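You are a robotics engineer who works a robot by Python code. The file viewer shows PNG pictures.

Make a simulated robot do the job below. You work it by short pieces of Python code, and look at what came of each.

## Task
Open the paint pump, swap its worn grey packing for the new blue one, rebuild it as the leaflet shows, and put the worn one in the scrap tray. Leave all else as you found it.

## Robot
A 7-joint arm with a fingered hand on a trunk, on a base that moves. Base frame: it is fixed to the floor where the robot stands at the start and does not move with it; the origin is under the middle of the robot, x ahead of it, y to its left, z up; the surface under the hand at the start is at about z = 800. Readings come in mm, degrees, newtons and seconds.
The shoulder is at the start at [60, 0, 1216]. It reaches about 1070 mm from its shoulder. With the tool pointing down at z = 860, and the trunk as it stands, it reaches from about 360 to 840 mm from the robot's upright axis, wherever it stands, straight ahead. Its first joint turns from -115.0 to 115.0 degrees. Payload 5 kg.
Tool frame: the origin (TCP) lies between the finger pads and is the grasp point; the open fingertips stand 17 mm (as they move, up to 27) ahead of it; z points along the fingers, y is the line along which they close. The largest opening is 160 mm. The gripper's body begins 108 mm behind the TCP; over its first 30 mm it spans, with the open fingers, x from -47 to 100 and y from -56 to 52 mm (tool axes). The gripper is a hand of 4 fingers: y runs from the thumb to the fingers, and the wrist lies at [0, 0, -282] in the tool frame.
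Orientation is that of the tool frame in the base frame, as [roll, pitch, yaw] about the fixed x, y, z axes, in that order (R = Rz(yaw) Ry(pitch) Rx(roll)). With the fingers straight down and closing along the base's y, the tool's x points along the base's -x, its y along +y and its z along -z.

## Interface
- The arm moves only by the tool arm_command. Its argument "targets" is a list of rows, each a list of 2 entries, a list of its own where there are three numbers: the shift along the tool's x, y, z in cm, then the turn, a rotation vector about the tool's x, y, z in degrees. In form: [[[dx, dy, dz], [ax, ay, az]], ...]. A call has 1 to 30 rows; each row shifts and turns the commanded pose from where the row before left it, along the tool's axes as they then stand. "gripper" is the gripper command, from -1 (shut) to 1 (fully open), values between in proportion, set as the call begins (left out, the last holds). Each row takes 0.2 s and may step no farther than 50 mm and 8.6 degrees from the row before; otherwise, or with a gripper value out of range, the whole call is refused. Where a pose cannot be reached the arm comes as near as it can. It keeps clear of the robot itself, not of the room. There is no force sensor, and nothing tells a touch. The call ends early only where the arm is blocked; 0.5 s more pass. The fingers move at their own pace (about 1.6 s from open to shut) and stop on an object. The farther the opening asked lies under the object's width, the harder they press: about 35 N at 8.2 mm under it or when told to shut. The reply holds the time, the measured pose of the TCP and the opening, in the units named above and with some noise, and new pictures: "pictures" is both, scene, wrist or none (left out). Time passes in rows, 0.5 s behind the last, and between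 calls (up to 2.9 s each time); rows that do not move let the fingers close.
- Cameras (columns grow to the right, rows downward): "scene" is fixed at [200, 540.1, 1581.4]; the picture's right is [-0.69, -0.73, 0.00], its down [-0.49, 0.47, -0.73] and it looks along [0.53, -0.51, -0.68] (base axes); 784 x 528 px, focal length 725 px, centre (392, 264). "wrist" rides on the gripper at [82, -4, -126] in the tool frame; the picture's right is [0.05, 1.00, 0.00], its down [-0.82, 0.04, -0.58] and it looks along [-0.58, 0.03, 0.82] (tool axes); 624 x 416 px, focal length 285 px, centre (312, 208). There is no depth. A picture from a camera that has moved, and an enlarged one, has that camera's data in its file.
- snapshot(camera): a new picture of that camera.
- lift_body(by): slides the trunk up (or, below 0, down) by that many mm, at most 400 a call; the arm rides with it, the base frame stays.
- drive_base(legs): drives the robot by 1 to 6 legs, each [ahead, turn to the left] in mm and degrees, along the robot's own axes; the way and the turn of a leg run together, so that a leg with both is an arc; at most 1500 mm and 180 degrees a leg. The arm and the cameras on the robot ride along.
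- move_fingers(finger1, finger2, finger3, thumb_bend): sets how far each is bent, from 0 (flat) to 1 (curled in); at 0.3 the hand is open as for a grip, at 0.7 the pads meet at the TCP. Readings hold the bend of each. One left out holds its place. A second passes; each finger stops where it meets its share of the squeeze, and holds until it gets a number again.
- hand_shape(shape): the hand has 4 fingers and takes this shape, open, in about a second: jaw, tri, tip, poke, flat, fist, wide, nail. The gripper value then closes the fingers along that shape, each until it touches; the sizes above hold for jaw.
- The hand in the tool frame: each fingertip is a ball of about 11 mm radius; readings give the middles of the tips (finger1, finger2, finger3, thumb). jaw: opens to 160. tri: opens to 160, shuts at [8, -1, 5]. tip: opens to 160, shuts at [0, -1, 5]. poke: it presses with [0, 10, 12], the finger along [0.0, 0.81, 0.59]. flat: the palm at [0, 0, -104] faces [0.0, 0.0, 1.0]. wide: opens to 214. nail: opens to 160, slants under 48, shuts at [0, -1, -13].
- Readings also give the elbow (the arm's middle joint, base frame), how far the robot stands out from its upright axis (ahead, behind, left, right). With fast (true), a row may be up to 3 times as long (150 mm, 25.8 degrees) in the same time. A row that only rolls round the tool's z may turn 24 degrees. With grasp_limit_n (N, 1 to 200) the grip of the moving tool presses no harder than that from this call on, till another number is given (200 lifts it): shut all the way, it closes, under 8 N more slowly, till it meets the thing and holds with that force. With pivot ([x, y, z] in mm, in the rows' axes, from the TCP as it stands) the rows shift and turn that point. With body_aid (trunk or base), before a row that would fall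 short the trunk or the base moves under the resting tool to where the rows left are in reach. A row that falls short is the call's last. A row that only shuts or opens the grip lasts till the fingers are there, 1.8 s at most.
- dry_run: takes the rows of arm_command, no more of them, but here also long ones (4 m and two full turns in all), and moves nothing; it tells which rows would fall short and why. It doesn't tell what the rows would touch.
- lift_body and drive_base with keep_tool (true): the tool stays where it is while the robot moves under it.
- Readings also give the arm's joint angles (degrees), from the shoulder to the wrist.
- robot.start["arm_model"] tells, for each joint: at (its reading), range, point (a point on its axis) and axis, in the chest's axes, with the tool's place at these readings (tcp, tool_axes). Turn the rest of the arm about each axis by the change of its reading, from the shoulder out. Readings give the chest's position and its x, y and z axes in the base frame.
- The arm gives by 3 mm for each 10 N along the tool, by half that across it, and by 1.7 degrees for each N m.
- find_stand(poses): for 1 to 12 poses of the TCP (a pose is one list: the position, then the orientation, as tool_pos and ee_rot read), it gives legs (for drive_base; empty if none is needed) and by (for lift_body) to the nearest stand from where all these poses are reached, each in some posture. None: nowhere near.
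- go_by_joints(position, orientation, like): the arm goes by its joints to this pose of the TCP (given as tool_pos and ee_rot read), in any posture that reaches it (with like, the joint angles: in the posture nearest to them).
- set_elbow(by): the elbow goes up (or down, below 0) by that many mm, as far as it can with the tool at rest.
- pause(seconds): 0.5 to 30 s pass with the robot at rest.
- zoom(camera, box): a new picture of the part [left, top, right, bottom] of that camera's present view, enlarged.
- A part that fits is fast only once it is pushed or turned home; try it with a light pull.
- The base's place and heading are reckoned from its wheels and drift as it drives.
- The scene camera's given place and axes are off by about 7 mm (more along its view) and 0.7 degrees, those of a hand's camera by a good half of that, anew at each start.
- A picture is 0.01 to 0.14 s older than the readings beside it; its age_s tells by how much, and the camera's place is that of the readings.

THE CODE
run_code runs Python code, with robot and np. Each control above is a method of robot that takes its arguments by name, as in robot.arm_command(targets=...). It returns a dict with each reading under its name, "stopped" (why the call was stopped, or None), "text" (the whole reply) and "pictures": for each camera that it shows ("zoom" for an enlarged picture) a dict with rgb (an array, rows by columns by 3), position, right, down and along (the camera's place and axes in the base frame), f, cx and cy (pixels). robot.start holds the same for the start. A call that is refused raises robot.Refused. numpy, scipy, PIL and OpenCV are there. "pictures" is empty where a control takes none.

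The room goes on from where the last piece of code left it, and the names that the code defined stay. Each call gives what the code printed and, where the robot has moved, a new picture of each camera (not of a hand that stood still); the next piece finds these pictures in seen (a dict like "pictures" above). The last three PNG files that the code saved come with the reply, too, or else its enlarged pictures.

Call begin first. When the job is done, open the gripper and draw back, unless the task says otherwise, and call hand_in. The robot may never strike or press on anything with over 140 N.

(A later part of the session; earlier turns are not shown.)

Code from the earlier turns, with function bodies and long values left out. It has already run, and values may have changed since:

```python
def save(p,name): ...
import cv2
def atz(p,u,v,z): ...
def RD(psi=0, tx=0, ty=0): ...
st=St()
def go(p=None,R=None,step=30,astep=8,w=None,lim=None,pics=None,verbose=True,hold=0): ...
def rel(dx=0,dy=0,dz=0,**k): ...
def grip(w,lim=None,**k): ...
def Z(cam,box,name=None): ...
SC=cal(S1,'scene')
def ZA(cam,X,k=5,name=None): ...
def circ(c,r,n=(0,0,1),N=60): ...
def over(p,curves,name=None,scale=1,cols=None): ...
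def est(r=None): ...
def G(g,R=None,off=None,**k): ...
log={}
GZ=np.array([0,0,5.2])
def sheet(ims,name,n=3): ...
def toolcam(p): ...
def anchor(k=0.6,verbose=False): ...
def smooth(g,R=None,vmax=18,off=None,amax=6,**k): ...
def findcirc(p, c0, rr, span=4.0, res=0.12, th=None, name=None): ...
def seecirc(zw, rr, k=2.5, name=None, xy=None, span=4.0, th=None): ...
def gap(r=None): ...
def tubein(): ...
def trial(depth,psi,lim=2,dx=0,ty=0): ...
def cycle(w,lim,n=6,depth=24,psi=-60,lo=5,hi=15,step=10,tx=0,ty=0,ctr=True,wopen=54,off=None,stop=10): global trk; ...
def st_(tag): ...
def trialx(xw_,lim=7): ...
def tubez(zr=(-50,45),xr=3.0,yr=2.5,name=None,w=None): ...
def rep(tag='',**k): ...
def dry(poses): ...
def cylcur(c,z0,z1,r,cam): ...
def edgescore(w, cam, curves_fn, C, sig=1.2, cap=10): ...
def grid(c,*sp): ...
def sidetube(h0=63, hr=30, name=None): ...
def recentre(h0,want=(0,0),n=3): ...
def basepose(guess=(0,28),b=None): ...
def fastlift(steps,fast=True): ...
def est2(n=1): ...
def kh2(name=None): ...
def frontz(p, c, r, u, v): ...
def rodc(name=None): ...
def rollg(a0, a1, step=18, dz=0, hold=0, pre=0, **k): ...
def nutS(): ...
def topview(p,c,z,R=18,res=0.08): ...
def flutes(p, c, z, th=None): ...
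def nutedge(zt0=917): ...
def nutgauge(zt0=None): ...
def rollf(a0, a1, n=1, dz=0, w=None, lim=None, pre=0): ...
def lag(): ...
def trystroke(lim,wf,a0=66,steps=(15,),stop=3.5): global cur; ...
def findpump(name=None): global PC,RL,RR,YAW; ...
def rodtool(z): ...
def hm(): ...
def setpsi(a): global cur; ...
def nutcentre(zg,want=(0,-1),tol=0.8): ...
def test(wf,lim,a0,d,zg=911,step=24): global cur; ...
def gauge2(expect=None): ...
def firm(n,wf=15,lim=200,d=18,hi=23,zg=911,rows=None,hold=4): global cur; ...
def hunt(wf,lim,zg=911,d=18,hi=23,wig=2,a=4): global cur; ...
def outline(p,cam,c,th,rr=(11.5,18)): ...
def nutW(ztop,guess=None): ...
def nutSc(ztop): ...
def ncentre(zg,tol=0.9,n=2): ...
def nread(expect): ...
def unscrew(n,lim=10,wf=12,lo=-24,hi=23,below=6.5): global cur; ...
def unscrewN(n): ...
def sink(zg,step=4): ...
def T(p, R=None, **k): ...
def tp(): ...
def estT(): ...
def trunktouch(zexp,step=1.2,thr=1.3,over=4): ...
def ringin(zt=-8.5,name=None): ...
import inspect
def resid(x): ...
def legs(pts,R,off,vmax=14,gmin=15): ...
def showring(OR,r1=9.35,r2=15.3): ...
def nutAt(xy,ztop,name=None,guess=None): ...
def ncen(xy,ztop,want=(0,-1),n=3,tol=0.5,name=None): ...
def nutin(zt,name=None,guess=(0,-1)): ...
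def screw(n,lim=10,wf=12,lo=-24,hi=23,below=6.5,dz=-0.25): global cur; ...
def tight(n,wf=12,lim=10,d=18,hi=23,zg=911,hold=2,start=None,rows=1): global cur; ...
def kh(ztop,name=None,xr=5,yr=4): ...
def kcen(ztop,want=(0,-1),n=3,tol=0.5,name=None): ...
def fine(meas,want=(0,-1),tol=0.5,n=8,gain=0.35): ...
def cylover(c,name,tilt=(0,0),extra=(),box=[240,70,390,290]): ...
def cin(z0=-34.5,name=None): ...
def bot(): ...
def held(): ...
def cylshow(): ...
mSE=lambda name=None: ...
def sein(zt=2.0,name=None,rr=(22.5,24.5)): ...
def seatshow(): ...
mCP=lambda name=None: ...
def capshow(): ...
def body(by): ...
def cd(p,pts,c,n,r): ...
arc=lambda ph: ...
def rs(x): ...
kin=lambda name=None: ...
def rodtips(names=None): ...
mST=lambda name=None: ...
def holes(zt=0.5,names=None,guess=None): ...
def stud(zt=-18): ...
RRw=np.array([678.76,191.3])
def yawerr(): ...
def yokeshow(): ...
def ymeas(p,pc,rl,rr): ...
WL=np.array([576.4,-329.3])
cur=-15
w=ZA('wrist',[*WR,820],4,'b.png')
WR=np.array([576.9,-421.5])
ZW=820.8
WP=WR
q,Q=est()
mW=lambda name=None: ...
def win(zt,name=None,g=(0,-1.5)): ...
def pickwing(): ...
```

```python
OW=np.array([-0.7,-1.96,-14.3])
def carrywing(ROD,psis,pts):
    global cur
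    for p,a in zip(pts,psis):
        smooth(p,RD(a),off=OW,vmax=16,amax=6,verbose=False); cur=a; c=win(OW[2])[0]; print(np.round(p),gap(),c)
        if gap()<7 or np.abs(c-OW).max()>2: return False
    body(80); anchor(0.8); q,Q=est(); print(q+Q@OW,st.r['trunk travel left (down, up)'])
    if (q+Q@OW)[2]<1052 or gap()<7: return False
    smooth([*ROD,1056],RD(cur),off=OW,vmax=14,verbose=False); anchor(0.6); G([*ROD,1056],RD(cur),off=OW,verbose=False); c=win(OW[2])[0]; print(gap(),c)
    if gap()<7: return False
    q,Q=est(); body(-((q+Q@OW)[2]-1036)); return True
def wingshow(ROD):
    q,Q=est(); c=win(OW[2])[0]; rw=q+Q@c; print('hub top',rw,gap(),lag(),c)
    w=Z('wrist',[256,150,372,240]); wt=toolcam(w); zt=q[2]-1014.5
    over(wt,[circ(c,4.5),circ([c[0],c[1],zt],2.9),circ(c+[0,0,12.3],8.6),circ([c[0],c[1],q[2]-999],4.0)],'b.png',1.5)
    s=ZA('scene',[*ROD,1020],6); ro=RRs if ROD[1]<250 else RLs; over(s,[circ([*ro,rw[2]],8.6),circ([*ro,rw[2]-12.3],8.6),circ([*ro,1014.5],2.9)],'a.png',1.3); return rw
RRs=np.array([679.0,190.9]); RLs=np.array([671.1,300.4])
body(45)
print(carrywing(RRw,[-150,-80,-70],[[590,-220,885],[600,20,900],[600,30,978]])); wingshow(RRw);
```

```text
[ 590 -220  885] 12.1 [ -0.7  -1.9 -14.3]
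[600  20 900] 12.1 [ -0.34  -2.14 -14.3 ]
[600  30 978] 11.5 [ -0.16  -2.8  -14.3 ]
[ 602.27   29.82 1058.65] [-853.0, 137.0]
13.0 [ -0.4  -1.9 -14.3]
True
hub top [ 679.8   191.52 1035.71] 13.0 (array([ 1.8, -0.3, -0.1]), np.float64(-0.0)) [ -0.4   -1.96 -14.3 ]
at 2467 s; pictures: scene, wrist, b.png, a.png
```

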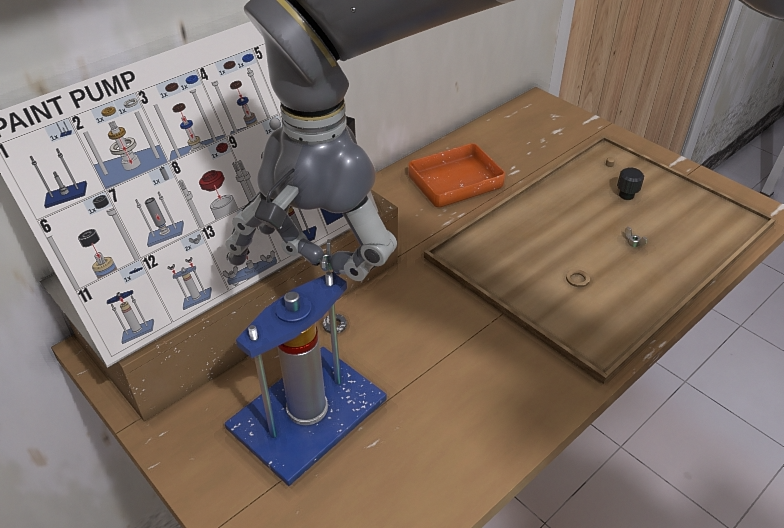

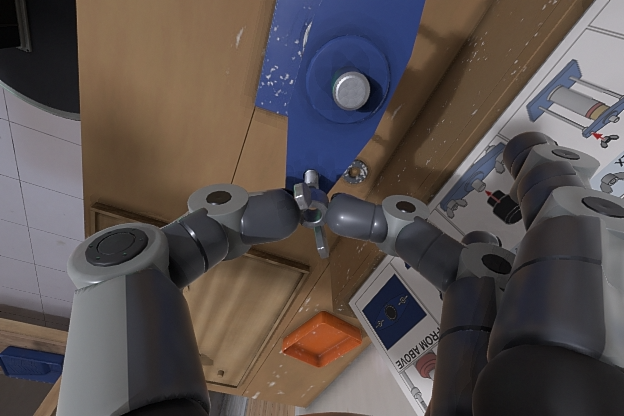

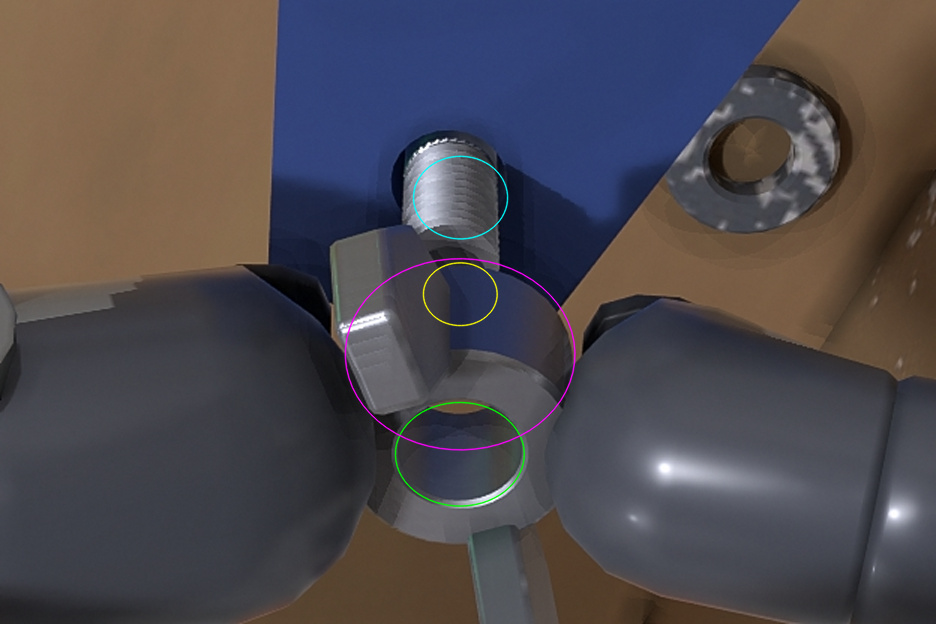

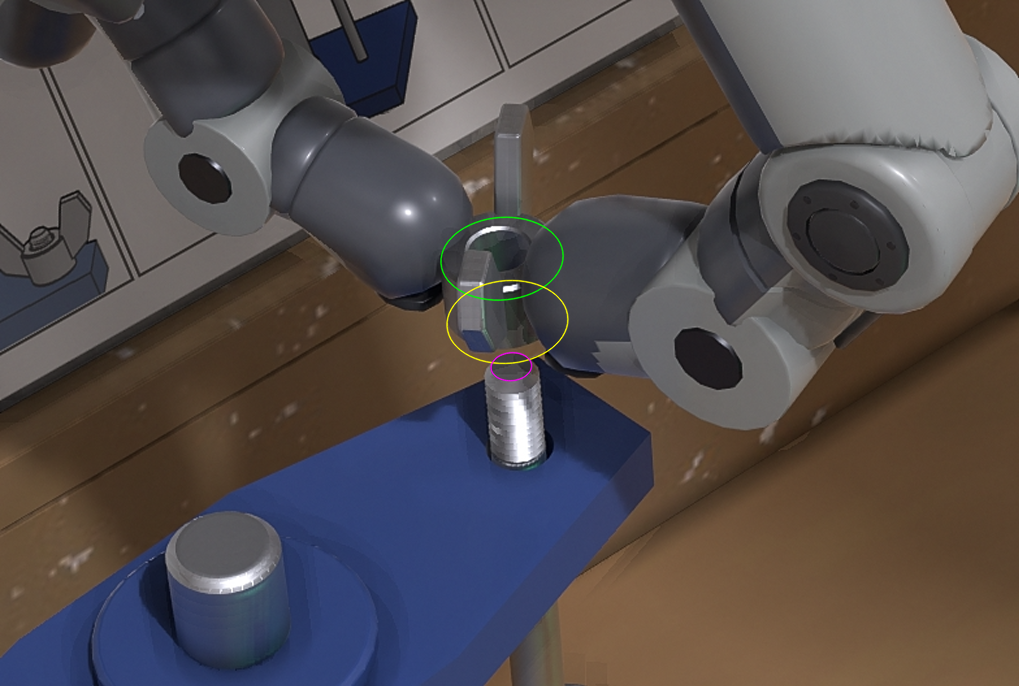

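```python
OW=np.array([-0.4,-1.96,-14.3])
go(st.p+np.array([-1.05,0.4,0]),verbose=False); q,Q=est(); body(-((q+Q@OW)[2]-1028.5)); wingshow(RRw);
```

```text
hub top [ 677.94  192.08 1030.31] 13.0 (array([0.7, 0.3, 1.4]), np.float64(-0.0)) [ -0.4   -1.96 -14.3 ]
at 2468 s; pictures: scene, wrist, b.png, a.png
```

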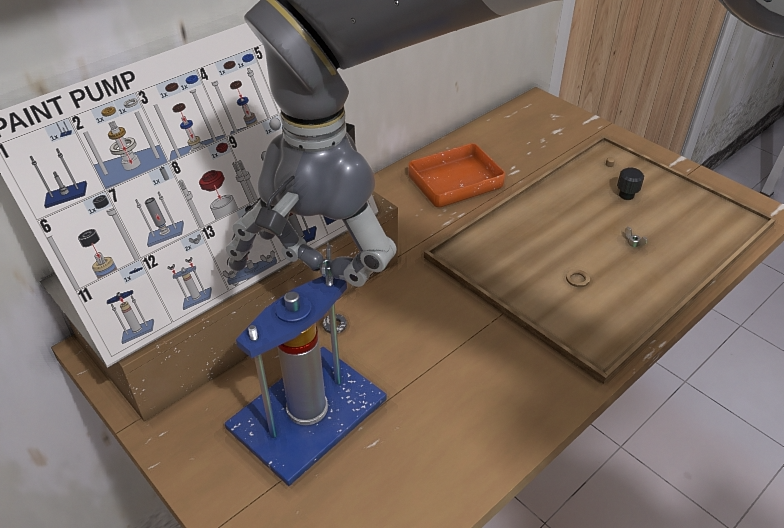

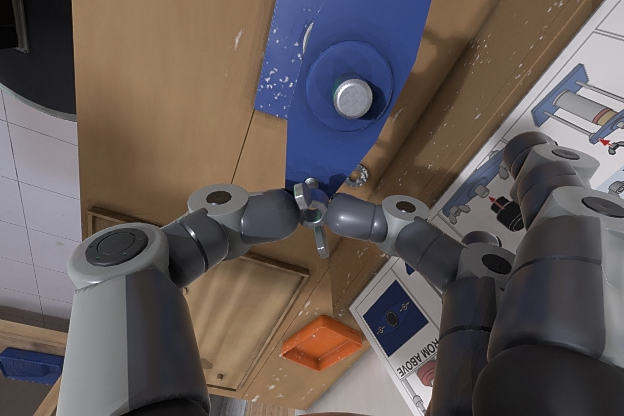

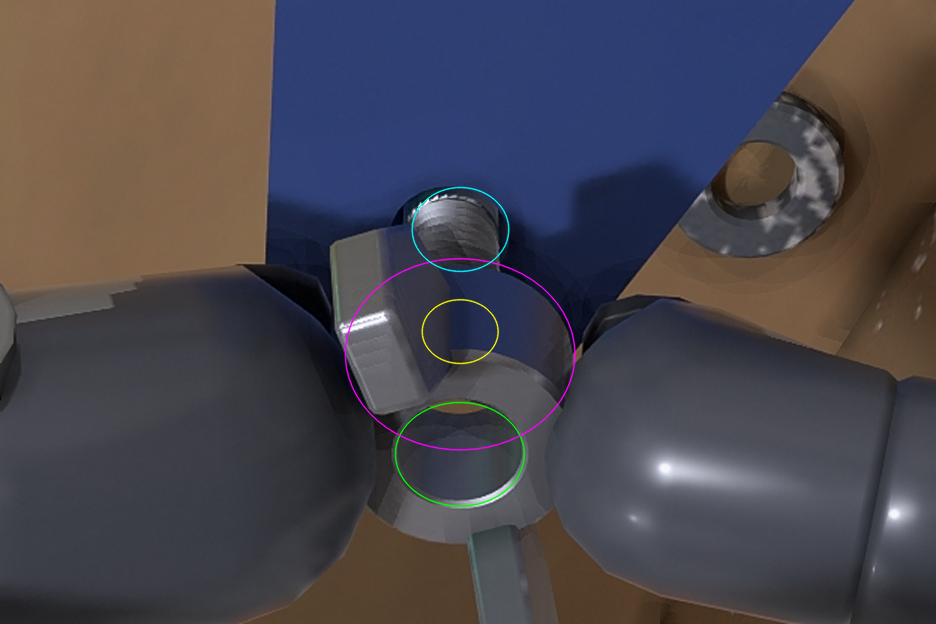

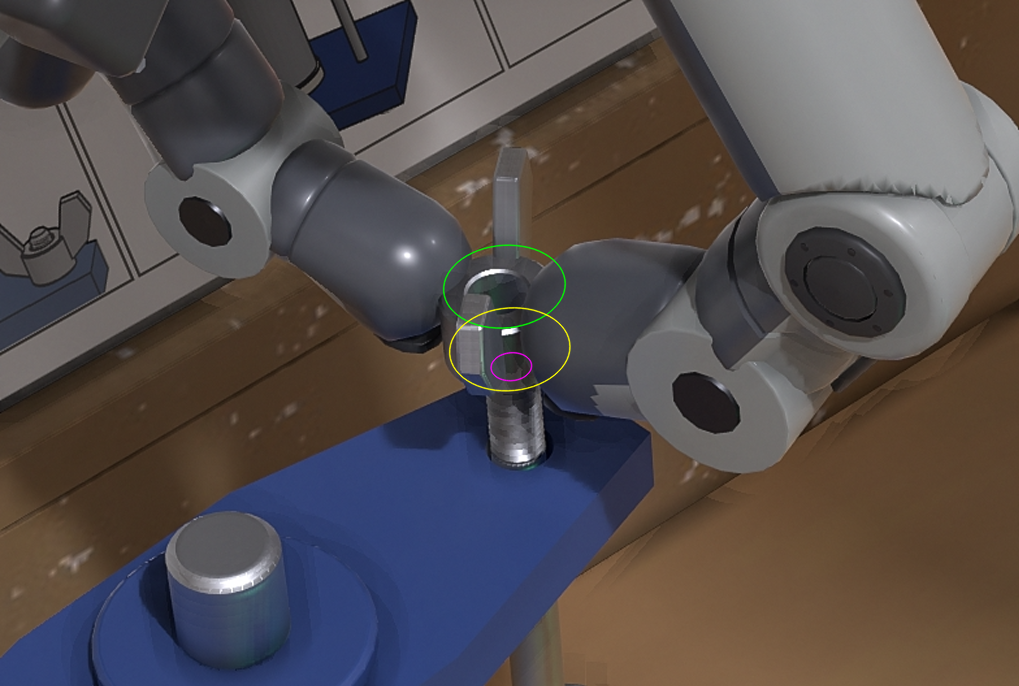

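```python
def setwing(zs=(1025,1022,1019,1016.3)):
    ims=[]
    for zt in zs:
        q,Q=est(); body(-((q+Q@OW)[2]-zt)); q,Q=est(); c=win(OW[2])[0]; l=lag()[0]; print((q+Q@OW).round(1),c,gap(),l)
        ims.append(ZA('scene',[*(q+Q@OW)[:2],1018],6)['rgb'][130:400,270:530])
        if np.abs(c-OW).max()>1.2 or l[2]>3: print('odd'); break
    sheet(ims,'a.png',4); win(OW[2],'b.png')
go(st.p+np.array([-0.7,-0.5,0]),verbose=False); setwing()
```

```text
[ 677.9  192.6 1023.3] [ -0.4   -1.96 -14.3 ] 13.0 [ 1.4  1.7 -1.4]
[ 677.8  192.2 1023.5] [ -0.4   -1.96 -14.3 ] 13.0 [1.2 0.8 0.2]
[ 677.9  192.2 1019.4] [ -0.28  -2.44 -14.3 ] 13.0 [1.6 1.5 1.5]
[ 678.2  192.2 1015.3] [  0.08  -2.08 -14.3 ] 13.0 [1.9 0.7 0.6]
at 2472 s; pictures: scene, wrist, a.png, b.png
```

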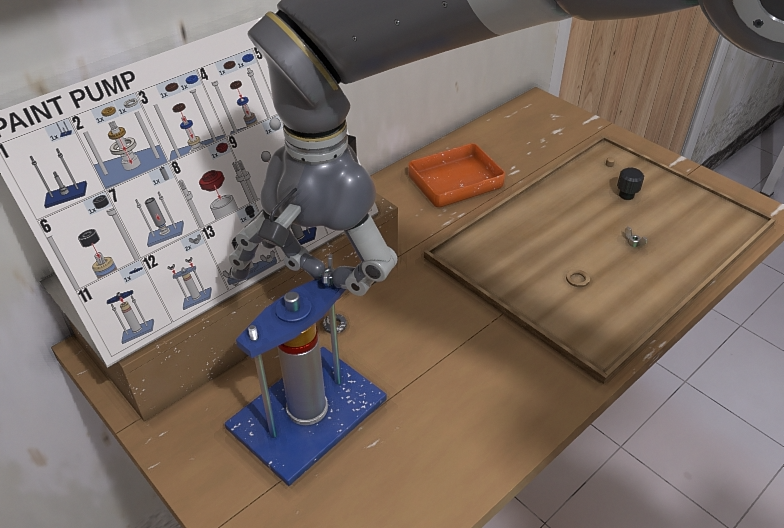

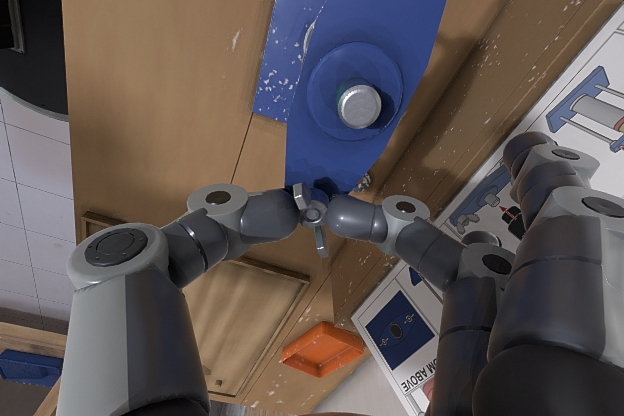

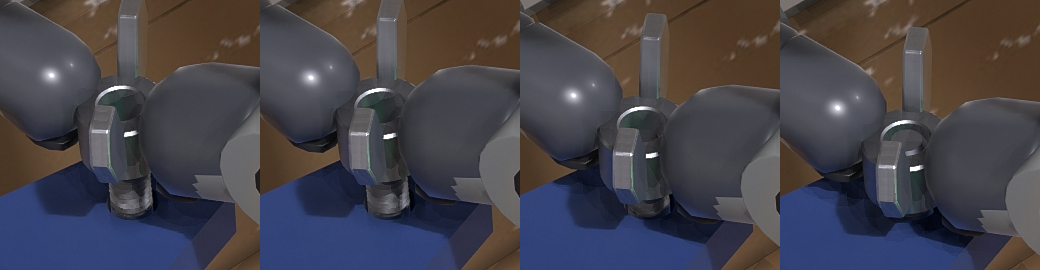

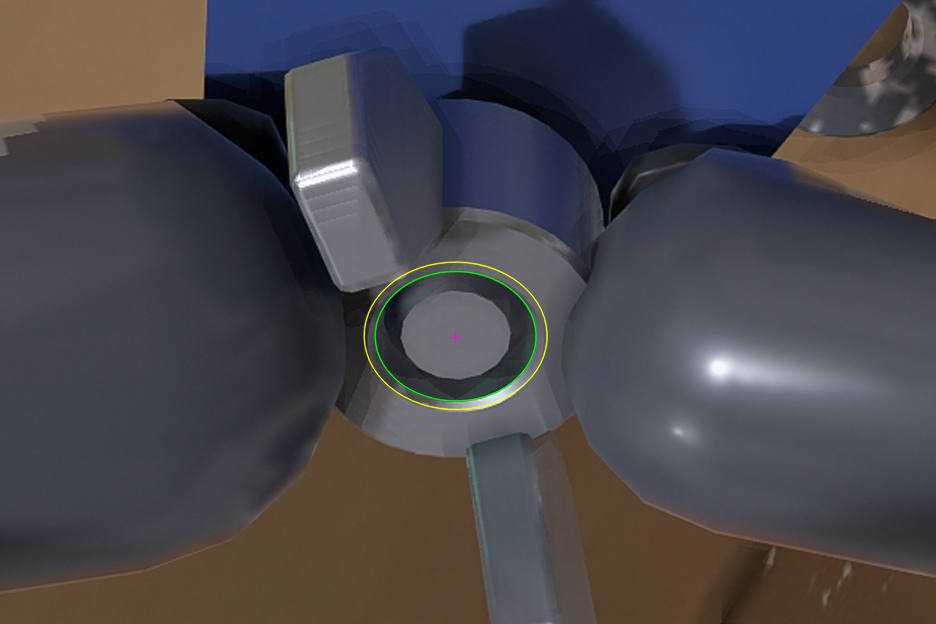

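```python
OW=win(OW[2])[0]; g=st.p+st.R@OW; cur=-122
smooth(g+[0,0,-0.3],RD(cur),off=OW,amax=8,verbose=False); print(gap(),lag(),win(OW[2]))
grip(30,hold=2,verbose=False); body(45); print(GZ)
r=robot.hand_shape(shape='tip'); st.r=r; grip(30,verbose=False)
ZA('scene',[*RRw,1015],6,'a.png'); ZA('wrist',[*RRw,1015],4,'b.png'); print(est2())
```

```text
13.0 (array([1.4, 0.7, 1.8]), np.float64(0.2)) (array([  0.98,  -2.32, -14.3 ]), [(4.6, 3.45)])
[0.  0.  5.2]
[ 677.5   191.36 1041.  ]
at 2481 s; pictures: scene, wrist, a.png, b.png
```

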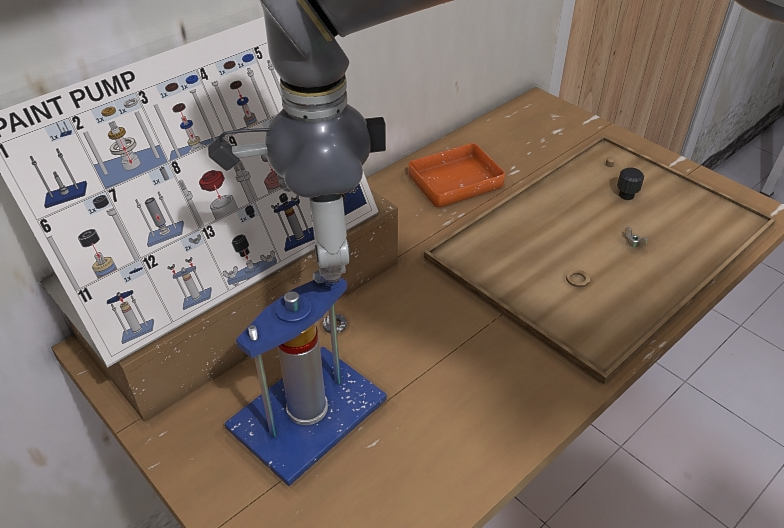

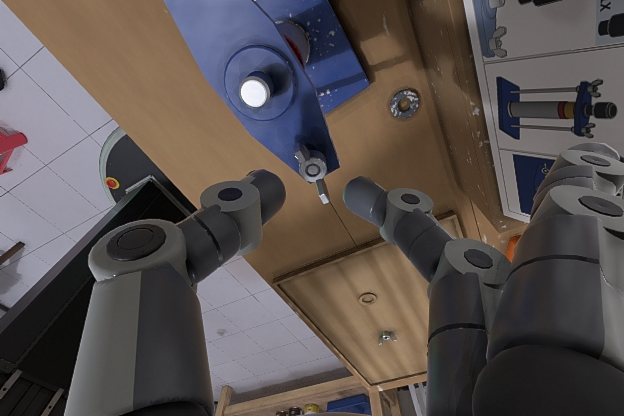

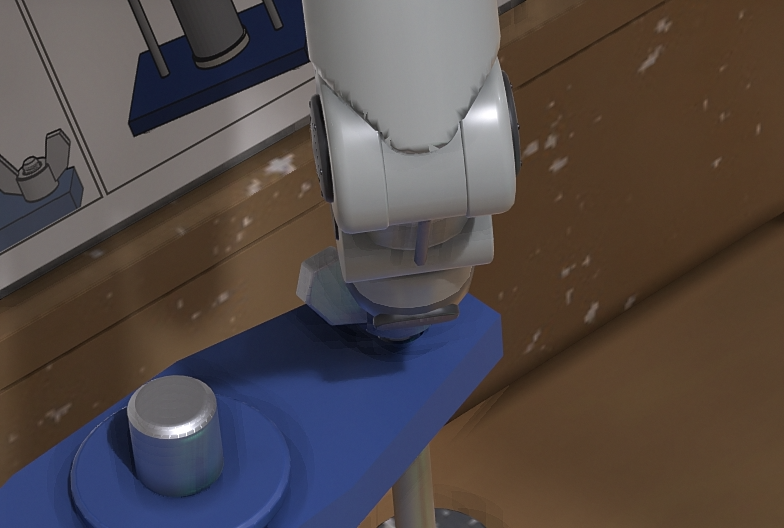

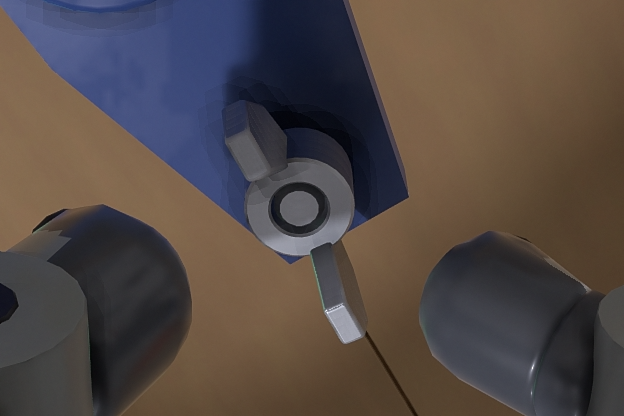

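```python
q,Q=est(); w=ZA('wrist',[*RRw,1015],4); 
for z in (1022,1024,1026,1028): 
    a=atz(w,345,322,z); b=atz(w,243,150,z); print(z,(a+b)/2,np.linalg.norm(a-b)/2,np.degrees(np.arctan2(*(a-b)[1::-1])))
print(findcirc(w,[*RRw,1014.5],(2.6,3.3),span=3))
for P_ in [(326,311),(344,304),(365,338),(343,343),(222,130),(241,125),(268,172),(250,179),(310,252),(330,243)]: print(P_,atz(w,*P_,1025.5).round(1))
```

```text
1022 [ 675.59  190.96 1022.  ] 16.32154404704631 -91.41958712593937
1024 [ 676.14  191.92 1024.  ] 16.102739148748988 -91.41958712593929
1026 [ 676.69  192.88 1026.  ] 15.883934250451665 -91.41958712593939
1028 [ 677.23  193.84 1028.  ] 15.665129352154342 -91.41958712593929
(array([ 676.54,  191.96, 1014.5 ]), [(2.84, 3.46)])
(326, 311) [ 674.6  179.8 1025.5]
(344, 304) [ 677.5  179.6 1025.5]
(365, 338) [ 677.5  172.6 1025.5]
(343, 343) [ 674.1  173.4 1025.5]
(222, 130) [ 675.9  212.5 1025.5]
(241, 125) [ 678.6  211.9 1025.5]
(268, 172) [ 678.3  204.  1025.5]
(250, 179) [ 675.6  204.3 1025.5]
(310, 252) [ 677.3  190.  1025.5]
(330, 243) [ 680.6  189.9 1025.5]
at 2481 s; pictures: 4813_zoom.png
```

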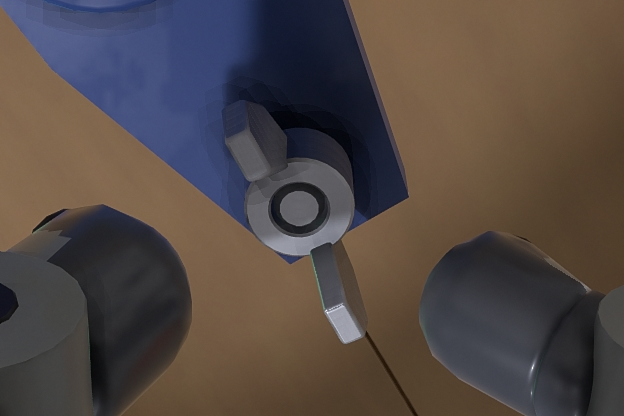

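```python
def wgauge(ROD,h0,name=None):
    q,Q=est(); w=ZA('wrist',[*ROD,1015],4); wt=toolcam(w)
    ct=Q.T@(np.array([*ROD,1014.5])-q); c,pk=findcirc(wt,ct,(2.6,3.2),span=3.6)
    F=cv2.GaussianBlur(np.log(w['rgb'].astype(np.float32)+12),(0,0),1.1)
    gx=cv2.Sobel(F,cv2.CV_32F,1,0)/8; gy=cv2.Sobel(F,cv2.CV_32F,0,1)/8
    def pr(P):
        d=P-wt['position']; a=d@wt['along']; return np.stack([wt['cx']+wt['f']*(d@wt['right'])/a-0.5, wt['cy']+wt['f']*(d@wt['down'])/a-0.5],-1)
    def esc(P,Tn):
        uv=pr(P); t=pr(P+0.2*Tn)-uv; t/=np.linalg.norm(t,axis=-1,keepdims=True); U=uv[...,0].astype(np.float32); V=uv[...,1].astype(np.float32)
        a=cv2.remap(gx,U,V,cv2.INTER_LINEAR); b=cv2.remap(gy,U,V,cv2.INTER_LINEAR)
        gn=np.linalg.norm(a*t[...,1:]-b*t[...,:1],axis=-1); gt=np.linalg.norm(a*t[...,:1]+b*t[...,1:],axis=-1)
        return np.sqrt(np.clip(gn-gt,0,0.15)).mean(-1)
    hs=np.arange(1008.5,1017.5,0.05); t=np.radians(np.arange(100,261,3.)); u=np.c_[np.cos(t),np.sin(t),0*t]; tn=np.c_[-np.sin(t),np.cos(t),0*t]
    P=c[None,None]+8.55*u[None]+np.array([0,0,1.])*(1014.5-hs)[:,None,None]; sc=esc(P,np.broadcast_to(tn,P.shape)); sc=sc*np.exp(-((hs-h0)/6)**2); h=hs[sc.argmax()]
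    ths=np.arange(0,180,1.); rr=np.r_[np.linspace(8.8,12,6),np.linspace(12.8,19.5,12)]; zz=np.r_[(rr[:6]-8.3)*9.3/4,np.full(12,9.3)]
    dr=np.r_[np.full(6,0.39),np.ones(12)]; dz=np.r_[np.full(6,0.92),np.zeros(12)]; Ps=[];Ts=[]
    for a in np.radians(ths):
        e=np.array([np.cos(a),np.sin(a),0]); n=np.array([-np.sin(a),np.cos(a),0]); p=[];tt=[]
        for s1 in (1,-1):
            for s2 in (1,-1):
                p.append(c+s1*np.outer(rr,e)+s2*1.85*n+np.outer(1014.5-h-zz,[0,0,1.])); tt.append(s1*np.outer(dr,e)-np.outer(dz,[0,0,1.]))
        Ps.append(np.vstack(p)); Ts.append(np.vstack(tt))
    sw=esc(np.array(Ps),np.array(Ts)); k=sw.argmax(); a=np.radians(ths[k]); v=Q@np.array([np.cos(a),np.sin(a),0]); th=np.degrees(np.arctan2(v[1],v[0]))%180
    far=np.abs((ths-ths[k]+90)%180-90)>20
    im=over(wt,[circ(c,2.9),circ(c+[0,0,1014.5-h],8.55)]+[Ps[k][i*18:(i+1)*18] for i in range(4)],name)
    return dict(th=th,h=h,q=sw[k]/sw[far].max(),c=c,xy=(q+Q@c)[:2],im=im)
g_=wgauge(RRw,1015.3,'b.png'); print({k:np.round(v,2) for k,v in g_.items() if k!='im'})
```

```text
{'th': np.float64(85.21), 'h': np.float64(1013.6), 'q': np.float64(2.4), 'c': array([ 0.36, -2.1 , 31.7 ]), 'xy': array([676.7, 192.3])}
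at 2481 s; pictures: b.png
```

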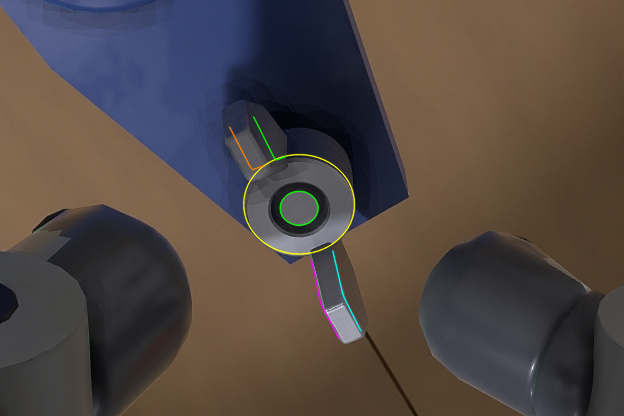

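```python
src=inspect.getsource(wgauge).replace("np.arange(100,261,3.)","np.arange(0,360,4.)").replace("8.55*u[None]","8.2*u[None]").replace("1014.5-h],8.55)","1014.5-h],8.2)")
exec(src); g_=wgauge(RRw,1015.3,'b.png'); print({k:np.round(v,2) for k,v in g_.items() if k!='im'})
class W: pass
W.h=g_['h']; W.th=g_['th']; W.turn=0; W.ims=[]
def wstroke(ROD,lo,hi,zg=1012.0,lim=12,span=None,wopen=30,lead=15):
    # clockwise: psi from a0 down to a1. Wings along the tool's x when psi = th (mod 180)
    global cur
    mid=(W.th-hi+90)%180-90+hi            # psi with the pinch square to the wings, nearest hi
    a0=min(hi,mid+lead) 
    if a0<mid-42: a0=min(hi,mid-180+40)
    a1=lo if span is None else max(lo,a0-span)
    setpsi(a0); anchor(0.4)
    def m(): return seecirc(1014.5,(2.6,3.2),5,xy=ROD,span=3.6)[0]
    c=fine(m,want=(0,-0.5),tol=0.8,n=3,gain=0.6)
    body(-(est2()[2]-zg)); z=est2()[2]; l0=lag()[0]
    grip(0,lim=lim,hold=1,verbose=False); g0=gap()
    n=int(np.ceil((a0-a1)/20)); rollf(a0,a1,n=n); cur=a1; g1=gap(); l=lag(); z1=est2()[2]
    grip(wopen,verbose=False); body(28)
    g=wgauge(ROD,W.h-0.5); exp=a0-a1; d=(W.th-g['th']-(exp-135))%180+(exp-135); W.turn+=d; W.th=g['th']; W.h=g['h']; W.ims.append(g['im'])
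    print('psi %.0f>%.0f off %.0f z %.1f>%.1f gap'%(a0,a1,a0-mid,z,z1),g0,g1,'lag',l0,l[0],l[1],'| turned %.0f of %.0f total %.0f th %.0f h %.2f q %.1f'%(d,exp,W.turn,W.th,W.h,g['q']),g['xy'].round(1))
    return g['q']>1.25 and np.linalg.norm(g['xy']-ROD)<3.5,d,exp
print(wstroke(RRw,-255,-62)); sheet(W.ims,'a.png',1)
```

```text
{'th': np.float64(86.21), 'h': np.float64(1014.3), 'q': np.float64(2.31), 'c': array([ 0.36, -2.1 , 31.7 ]), 'xy': array([676.7, 192.3])}
[ 0.9 -1.1 32.3] [ 0.7 -1.1 31.9] 
psi -79>-255 off 15 z 1012.3>1011.6 gap 10.8 10.8 lag [1.7 0.6 1. ] [1.1 0.2 0.2] -0.3 | turned 175 of 176 total 175 th 91 h 1013.55 q 2.0 [679.4 193. ]
(np.True_, np.float64(175.14437947319212), np.float64(176.2114949342931))
at 2490 s; pictures: scene, wrist, b.png, a.png
```

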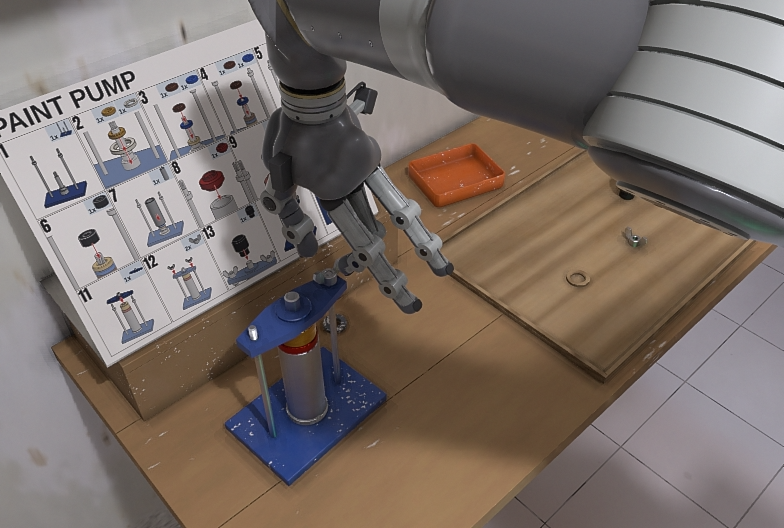

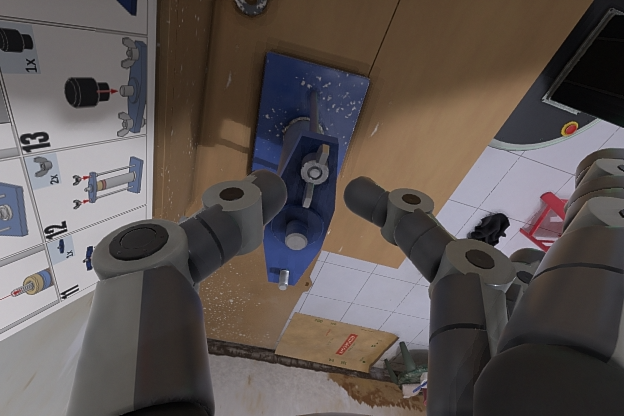

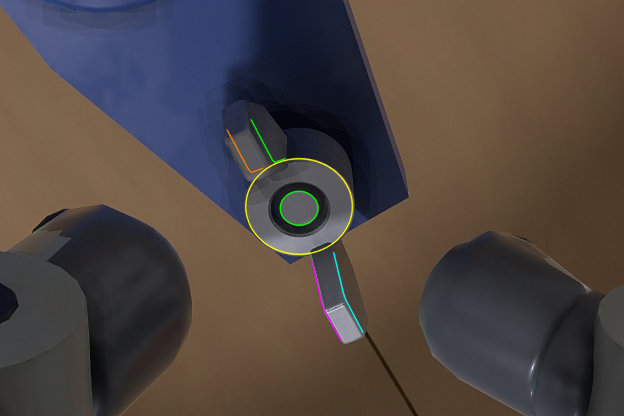

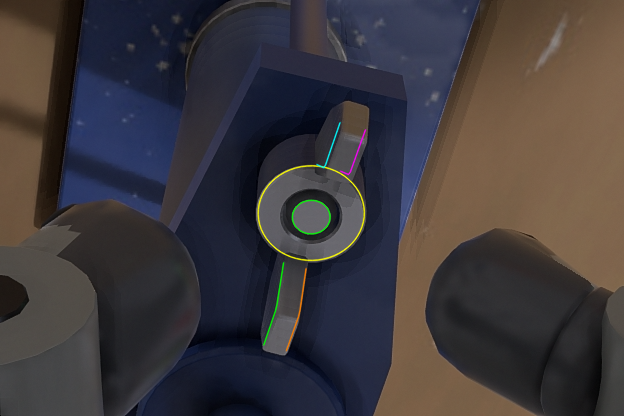

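```python
W.ims=[]
for i in range(4):
    ok,d,e=wstroke(RRw,-255,-62,zg=1011.8)
    if not ok or d<e-70: break
sheet([cv2.resize(a,None,fx=.6,fy=.6,interpolation=cv2.INTER_AREA) for a in W.ims],'a.png',2)
```

```text
[ 0.4 -1.1 29.2] 
psi -74>-255 off 15 z 1012.9>1012.3 gap 10.4 10.4 lag [ 1.2 -0.3  0.8] [ 1.   0.7 -0.4] -0.6 | turned 181 of 181 total 356 th 90 h 1013.00 q 2.0 [679.1 192.9]
[ 1.2 -1.4 31.6] [-0.2 -0.8 30.4] 
psi -75>-255 off 15 z 1012.6>1012.1 gap 11.7 10.6 lag [1.2 1.5 0.4] [ 2.4  1.2 -0.8] -0.5 | turned 181 of 180 total 537 th 89 h 1012.40 q 2.2 [679.6 193.3]
[ 0.8 -0.9 32.1] [ 0.4 -0.1 31.3] 
psi -76>-255 off 15 z 1012.4>1012.4 gap 9.1 9.7 lag [0.1 1.6 0.4] [0.5 1.5 0.7] -0.5 | turned 180 of 179 total 717 th 89 h 1011.75 q 2.1 [679.  193.2]
[ 2.9  0.6 30.1] [-2.4 -0.5 30.4] [-0.1 -0.1 30.3] 
psi -76>-255 off 15 z 1010.8>1011.9 gap 10.9 10.9 lag [-0.5  0.4 -1.3] [-0.3  0.9 -0.2] -0.6 | turned 179 of 179 total 896 th 90 h 1011.15 q 2.0 [679.9 192.8]
at 2531 s; pictures: scene, wrist, a.png
```

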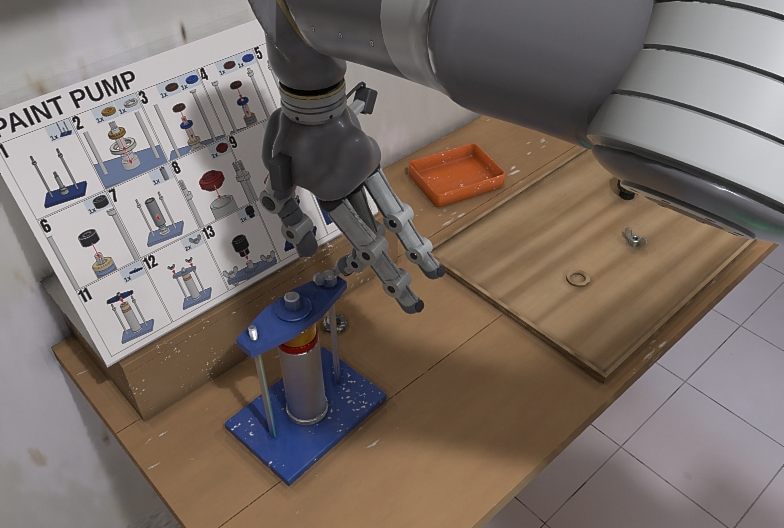

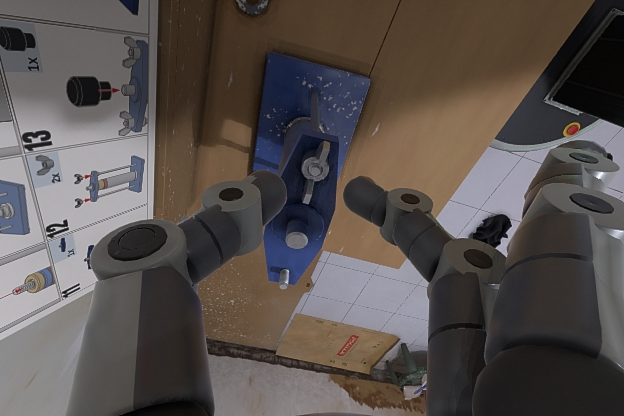

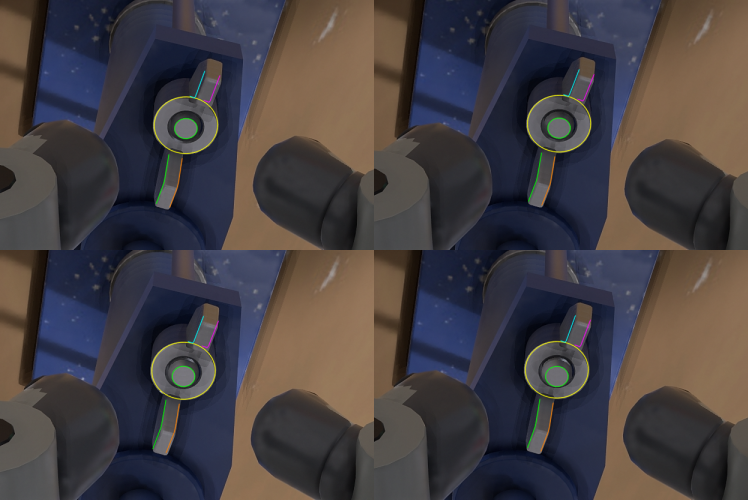

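```python
W.ims=[]
for i in range(2):
    ok,d,e=wstroke(RRw,-255,-62,zg=1011.6)
    if not ok or d<e-40: break
WRs=dict(h=W.h,th=W.th,turn=W.turn)
body(20); ZA('scene',[*RRw,1010],6,'a.png'); print([ (k,list(log[k].keys())[:3]) for k in ('stud','nutR_w','rodR')]); save(log['stud'],'b.png') if 'rgb' in log['stud'] else None; save(log['knob']['s0'],'c.png')
```

```text
[ 1.  -1.5 31.4] [ 0.2 -0.6 31.7] 
psi -75>-255 off 15 z 1011.7>1010.6 gap 9.6 9.6 lag [0.1 1.2 0.9] [0.1 0.4 0.3] -0.7 | turned 181 of 180 total 1077 th 89 h 1010.60 q 2.1 [679.7 193. ]
[-1.  -0.6 29.7] [ 2.3  0.1 29.9] [-2.5 -0.3 30. ] 
psi -76>-255 off 15 z 1011.5>1012.4 gap 8.7 8.1 lag [ 1.1  0.9 -0.1] [-1.7 -1.4  1.3] -0.3 | turned 180 of 179 total 1257 th 89 h 1009.95 q 2.0 [679.2 193.2]
[('stud', ['position', 'right', 'down']), ('nutR_w', ['position', 'right', 'down']), ('rodR', ['position', 'right', 'down'])]
at 2553 s; pictures: scene, wrist, a.png, b.png, c.png
```

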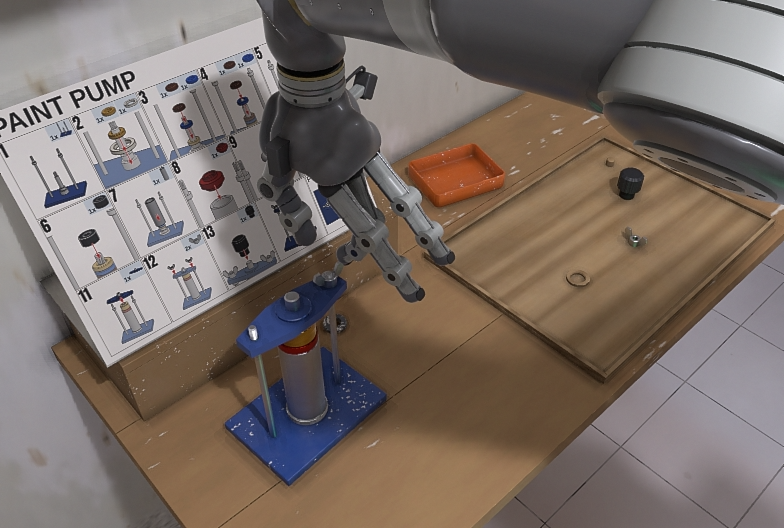

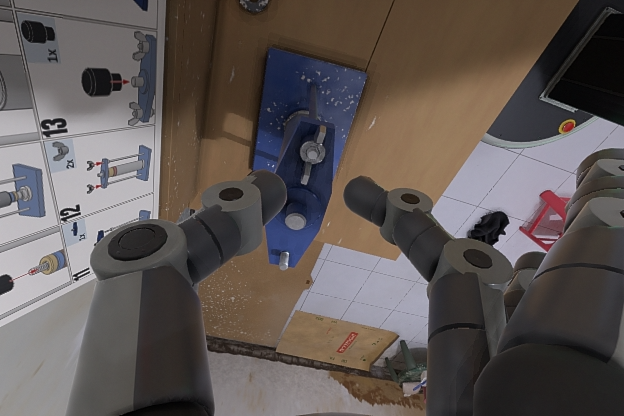

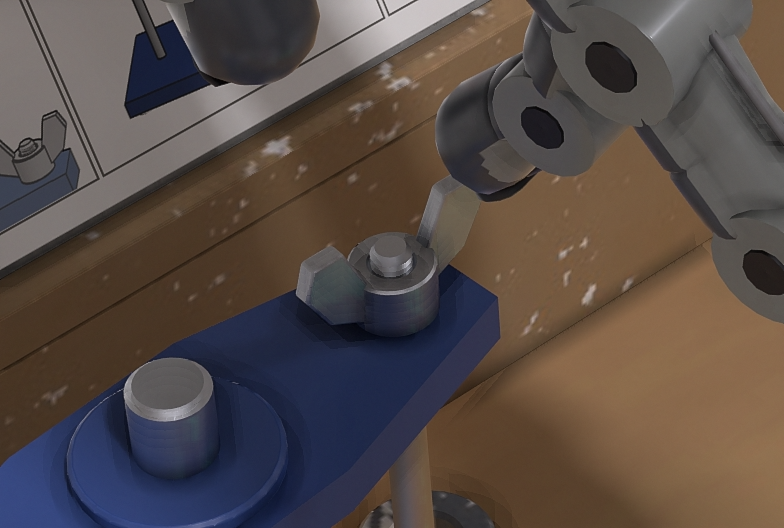

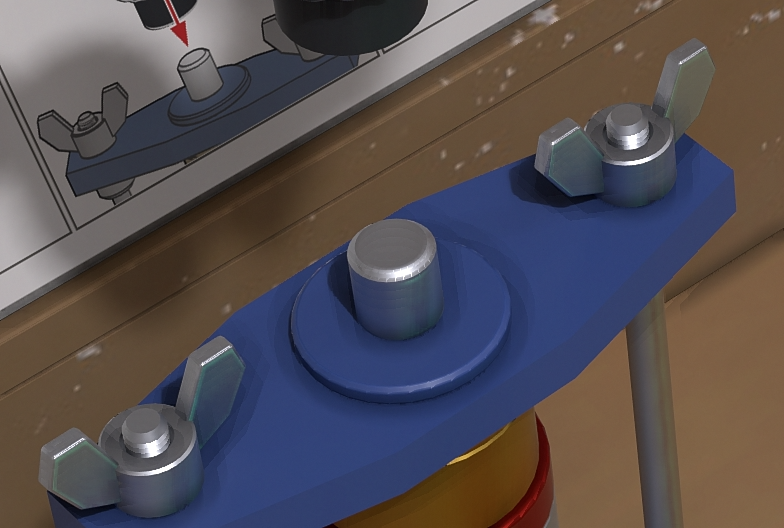

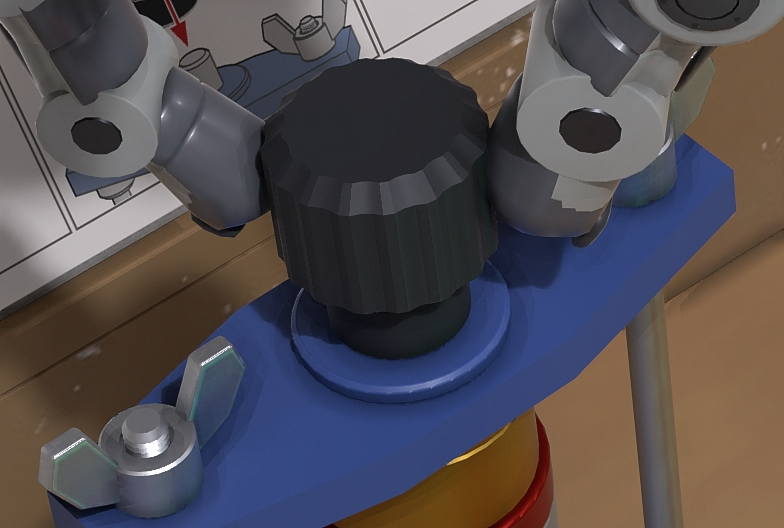

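```python
G([610,60,1060],RD(-255),verbose=False); setpsi(-200); G([590,-200,1000],RD(cur),verbose=False)
r=robot.hand_shape(shape='nail'); st.r=r; grip(29,lim=200,verbose=False)
T([*WL,960],RD(cur),verbose=False,hold=1); body(-(estT()[2]-846)); anchor(0.6); WP=WL
print(mW('b.png'),st.r['trunk travel left (down, up)']); q,Q=est(); print([(q+Q@np.array(t)).round(0) for t in st.r['fingertips']],st.r['joint angles'])
```

```text
[ 1.46  3.77 25.44] [-762.0, 228.0]
[array([ 557., -454.,  859.]), array([ 562., -351.,  858.]), array([ 500., -434.,  859.]), array([ 581., -301.,  859.])] [3.7, 56.1, -42.6, 89.9, 28.6, 61.2, 31.3]
at 2565 s; pictures: scene, wrist, b.png
```

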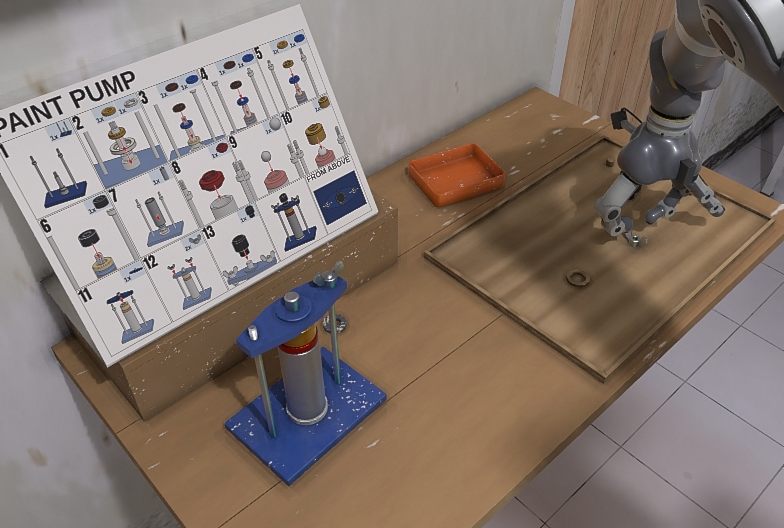

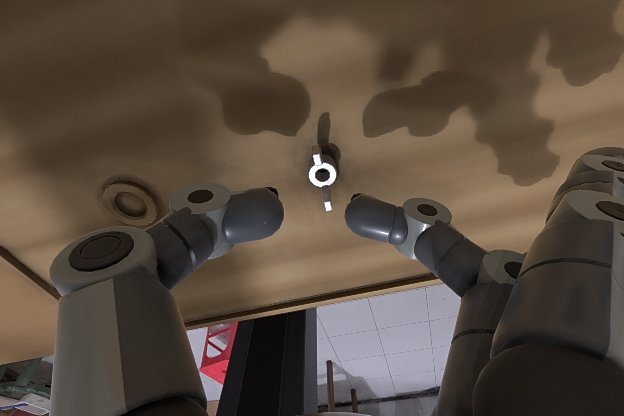

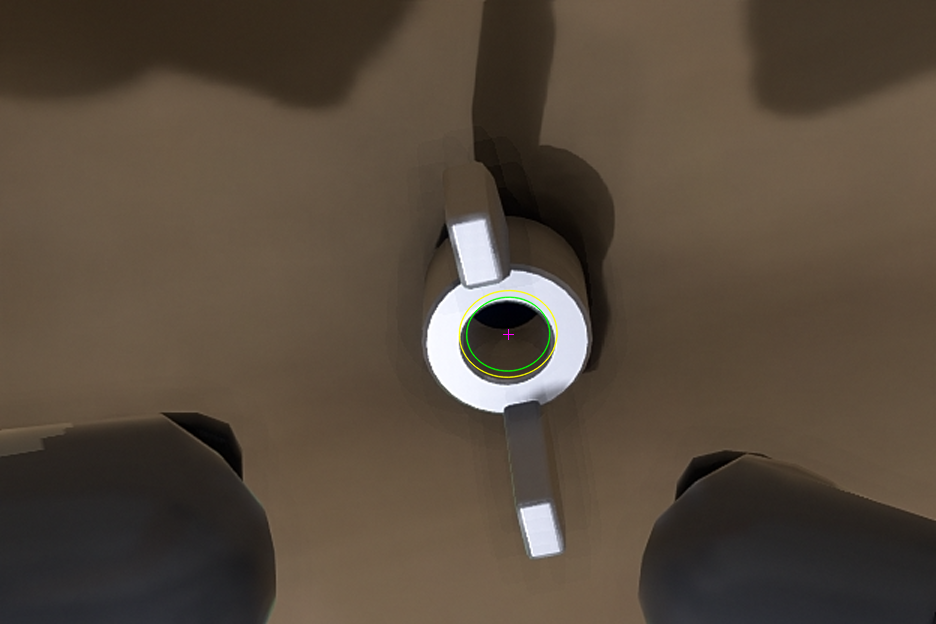

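```python
c,pk,q,Q=seecirc(ZW,(4.0,5.1),4,xy=WL,span=7); WP=(q+Q@c)[:2]; print(WP,pk)
T([*WP,845],RD(cur),verbose=False,hold=1)
zw=pickwing(); ZA('scene',[*WP,830],6,'a.png'); print(zw)
```

```text
[ 570.05 -331.34] [(4.6, 3.46)]
[ 2.  -0.3 22.6] [ 1.9 -1.3 21.9] [-0.3 -1.6 23. ] 
[-0.5 -1.8 -9.5] [-0.7 -1.7 -9.9] [  0.6  -1.6 -10.5] [  0.6  -2.4 -10. ] [  0.6  -2.4 -10.1] [  0.3  -1.5 -10.4] 
[ 569.5  -331.57  810.38] (array([-1.4, -0.7, -1.4]), np.float64(-0.2))
[ 570.38 -332.08  808.23] [-1.5 -0.7 -0.2]
[ 569.47 -331.24  806.73] [-1.4  0.3  0.3]
[ 569.61 -331.11  806.26] [-1.3  0.4  1.3]
[  0.84  -1.03 -14.54]
13.5 [[29.8, 117.1, -9.0], [0.0, 15.0, -11.8], [-30.4, 116.4, -7.9], [-0.8, -21.5, -13.7]] (array([-1.3, -1.7,  1.7]), np.float64(0.0)) (array([  0.32,  -2.5 , -14.54]), [(4.6, 3.46)])
11.8 [[29.5, 108.3, -2.8], [0.0, 15.0, -11.8], [-29.8, 112.3, -4.1], [-0.3, -19.8, -13.7]] (array([  0.44,  -2.32, -14.54]), [(4.48, 3.46)])
11.8 [[29.6, 103.3, 0.9], [0.0, 15.0, -11.8], [-29.2, 110.6, -3.6], [-0.3, -19.8, -13.7]] (array([  0.44,  -2.32, -14.54]), [(4.48, 3.46)])
-14.543303825075707
at 2574 s; pictures: scene, wrist, b.png, a.png
```

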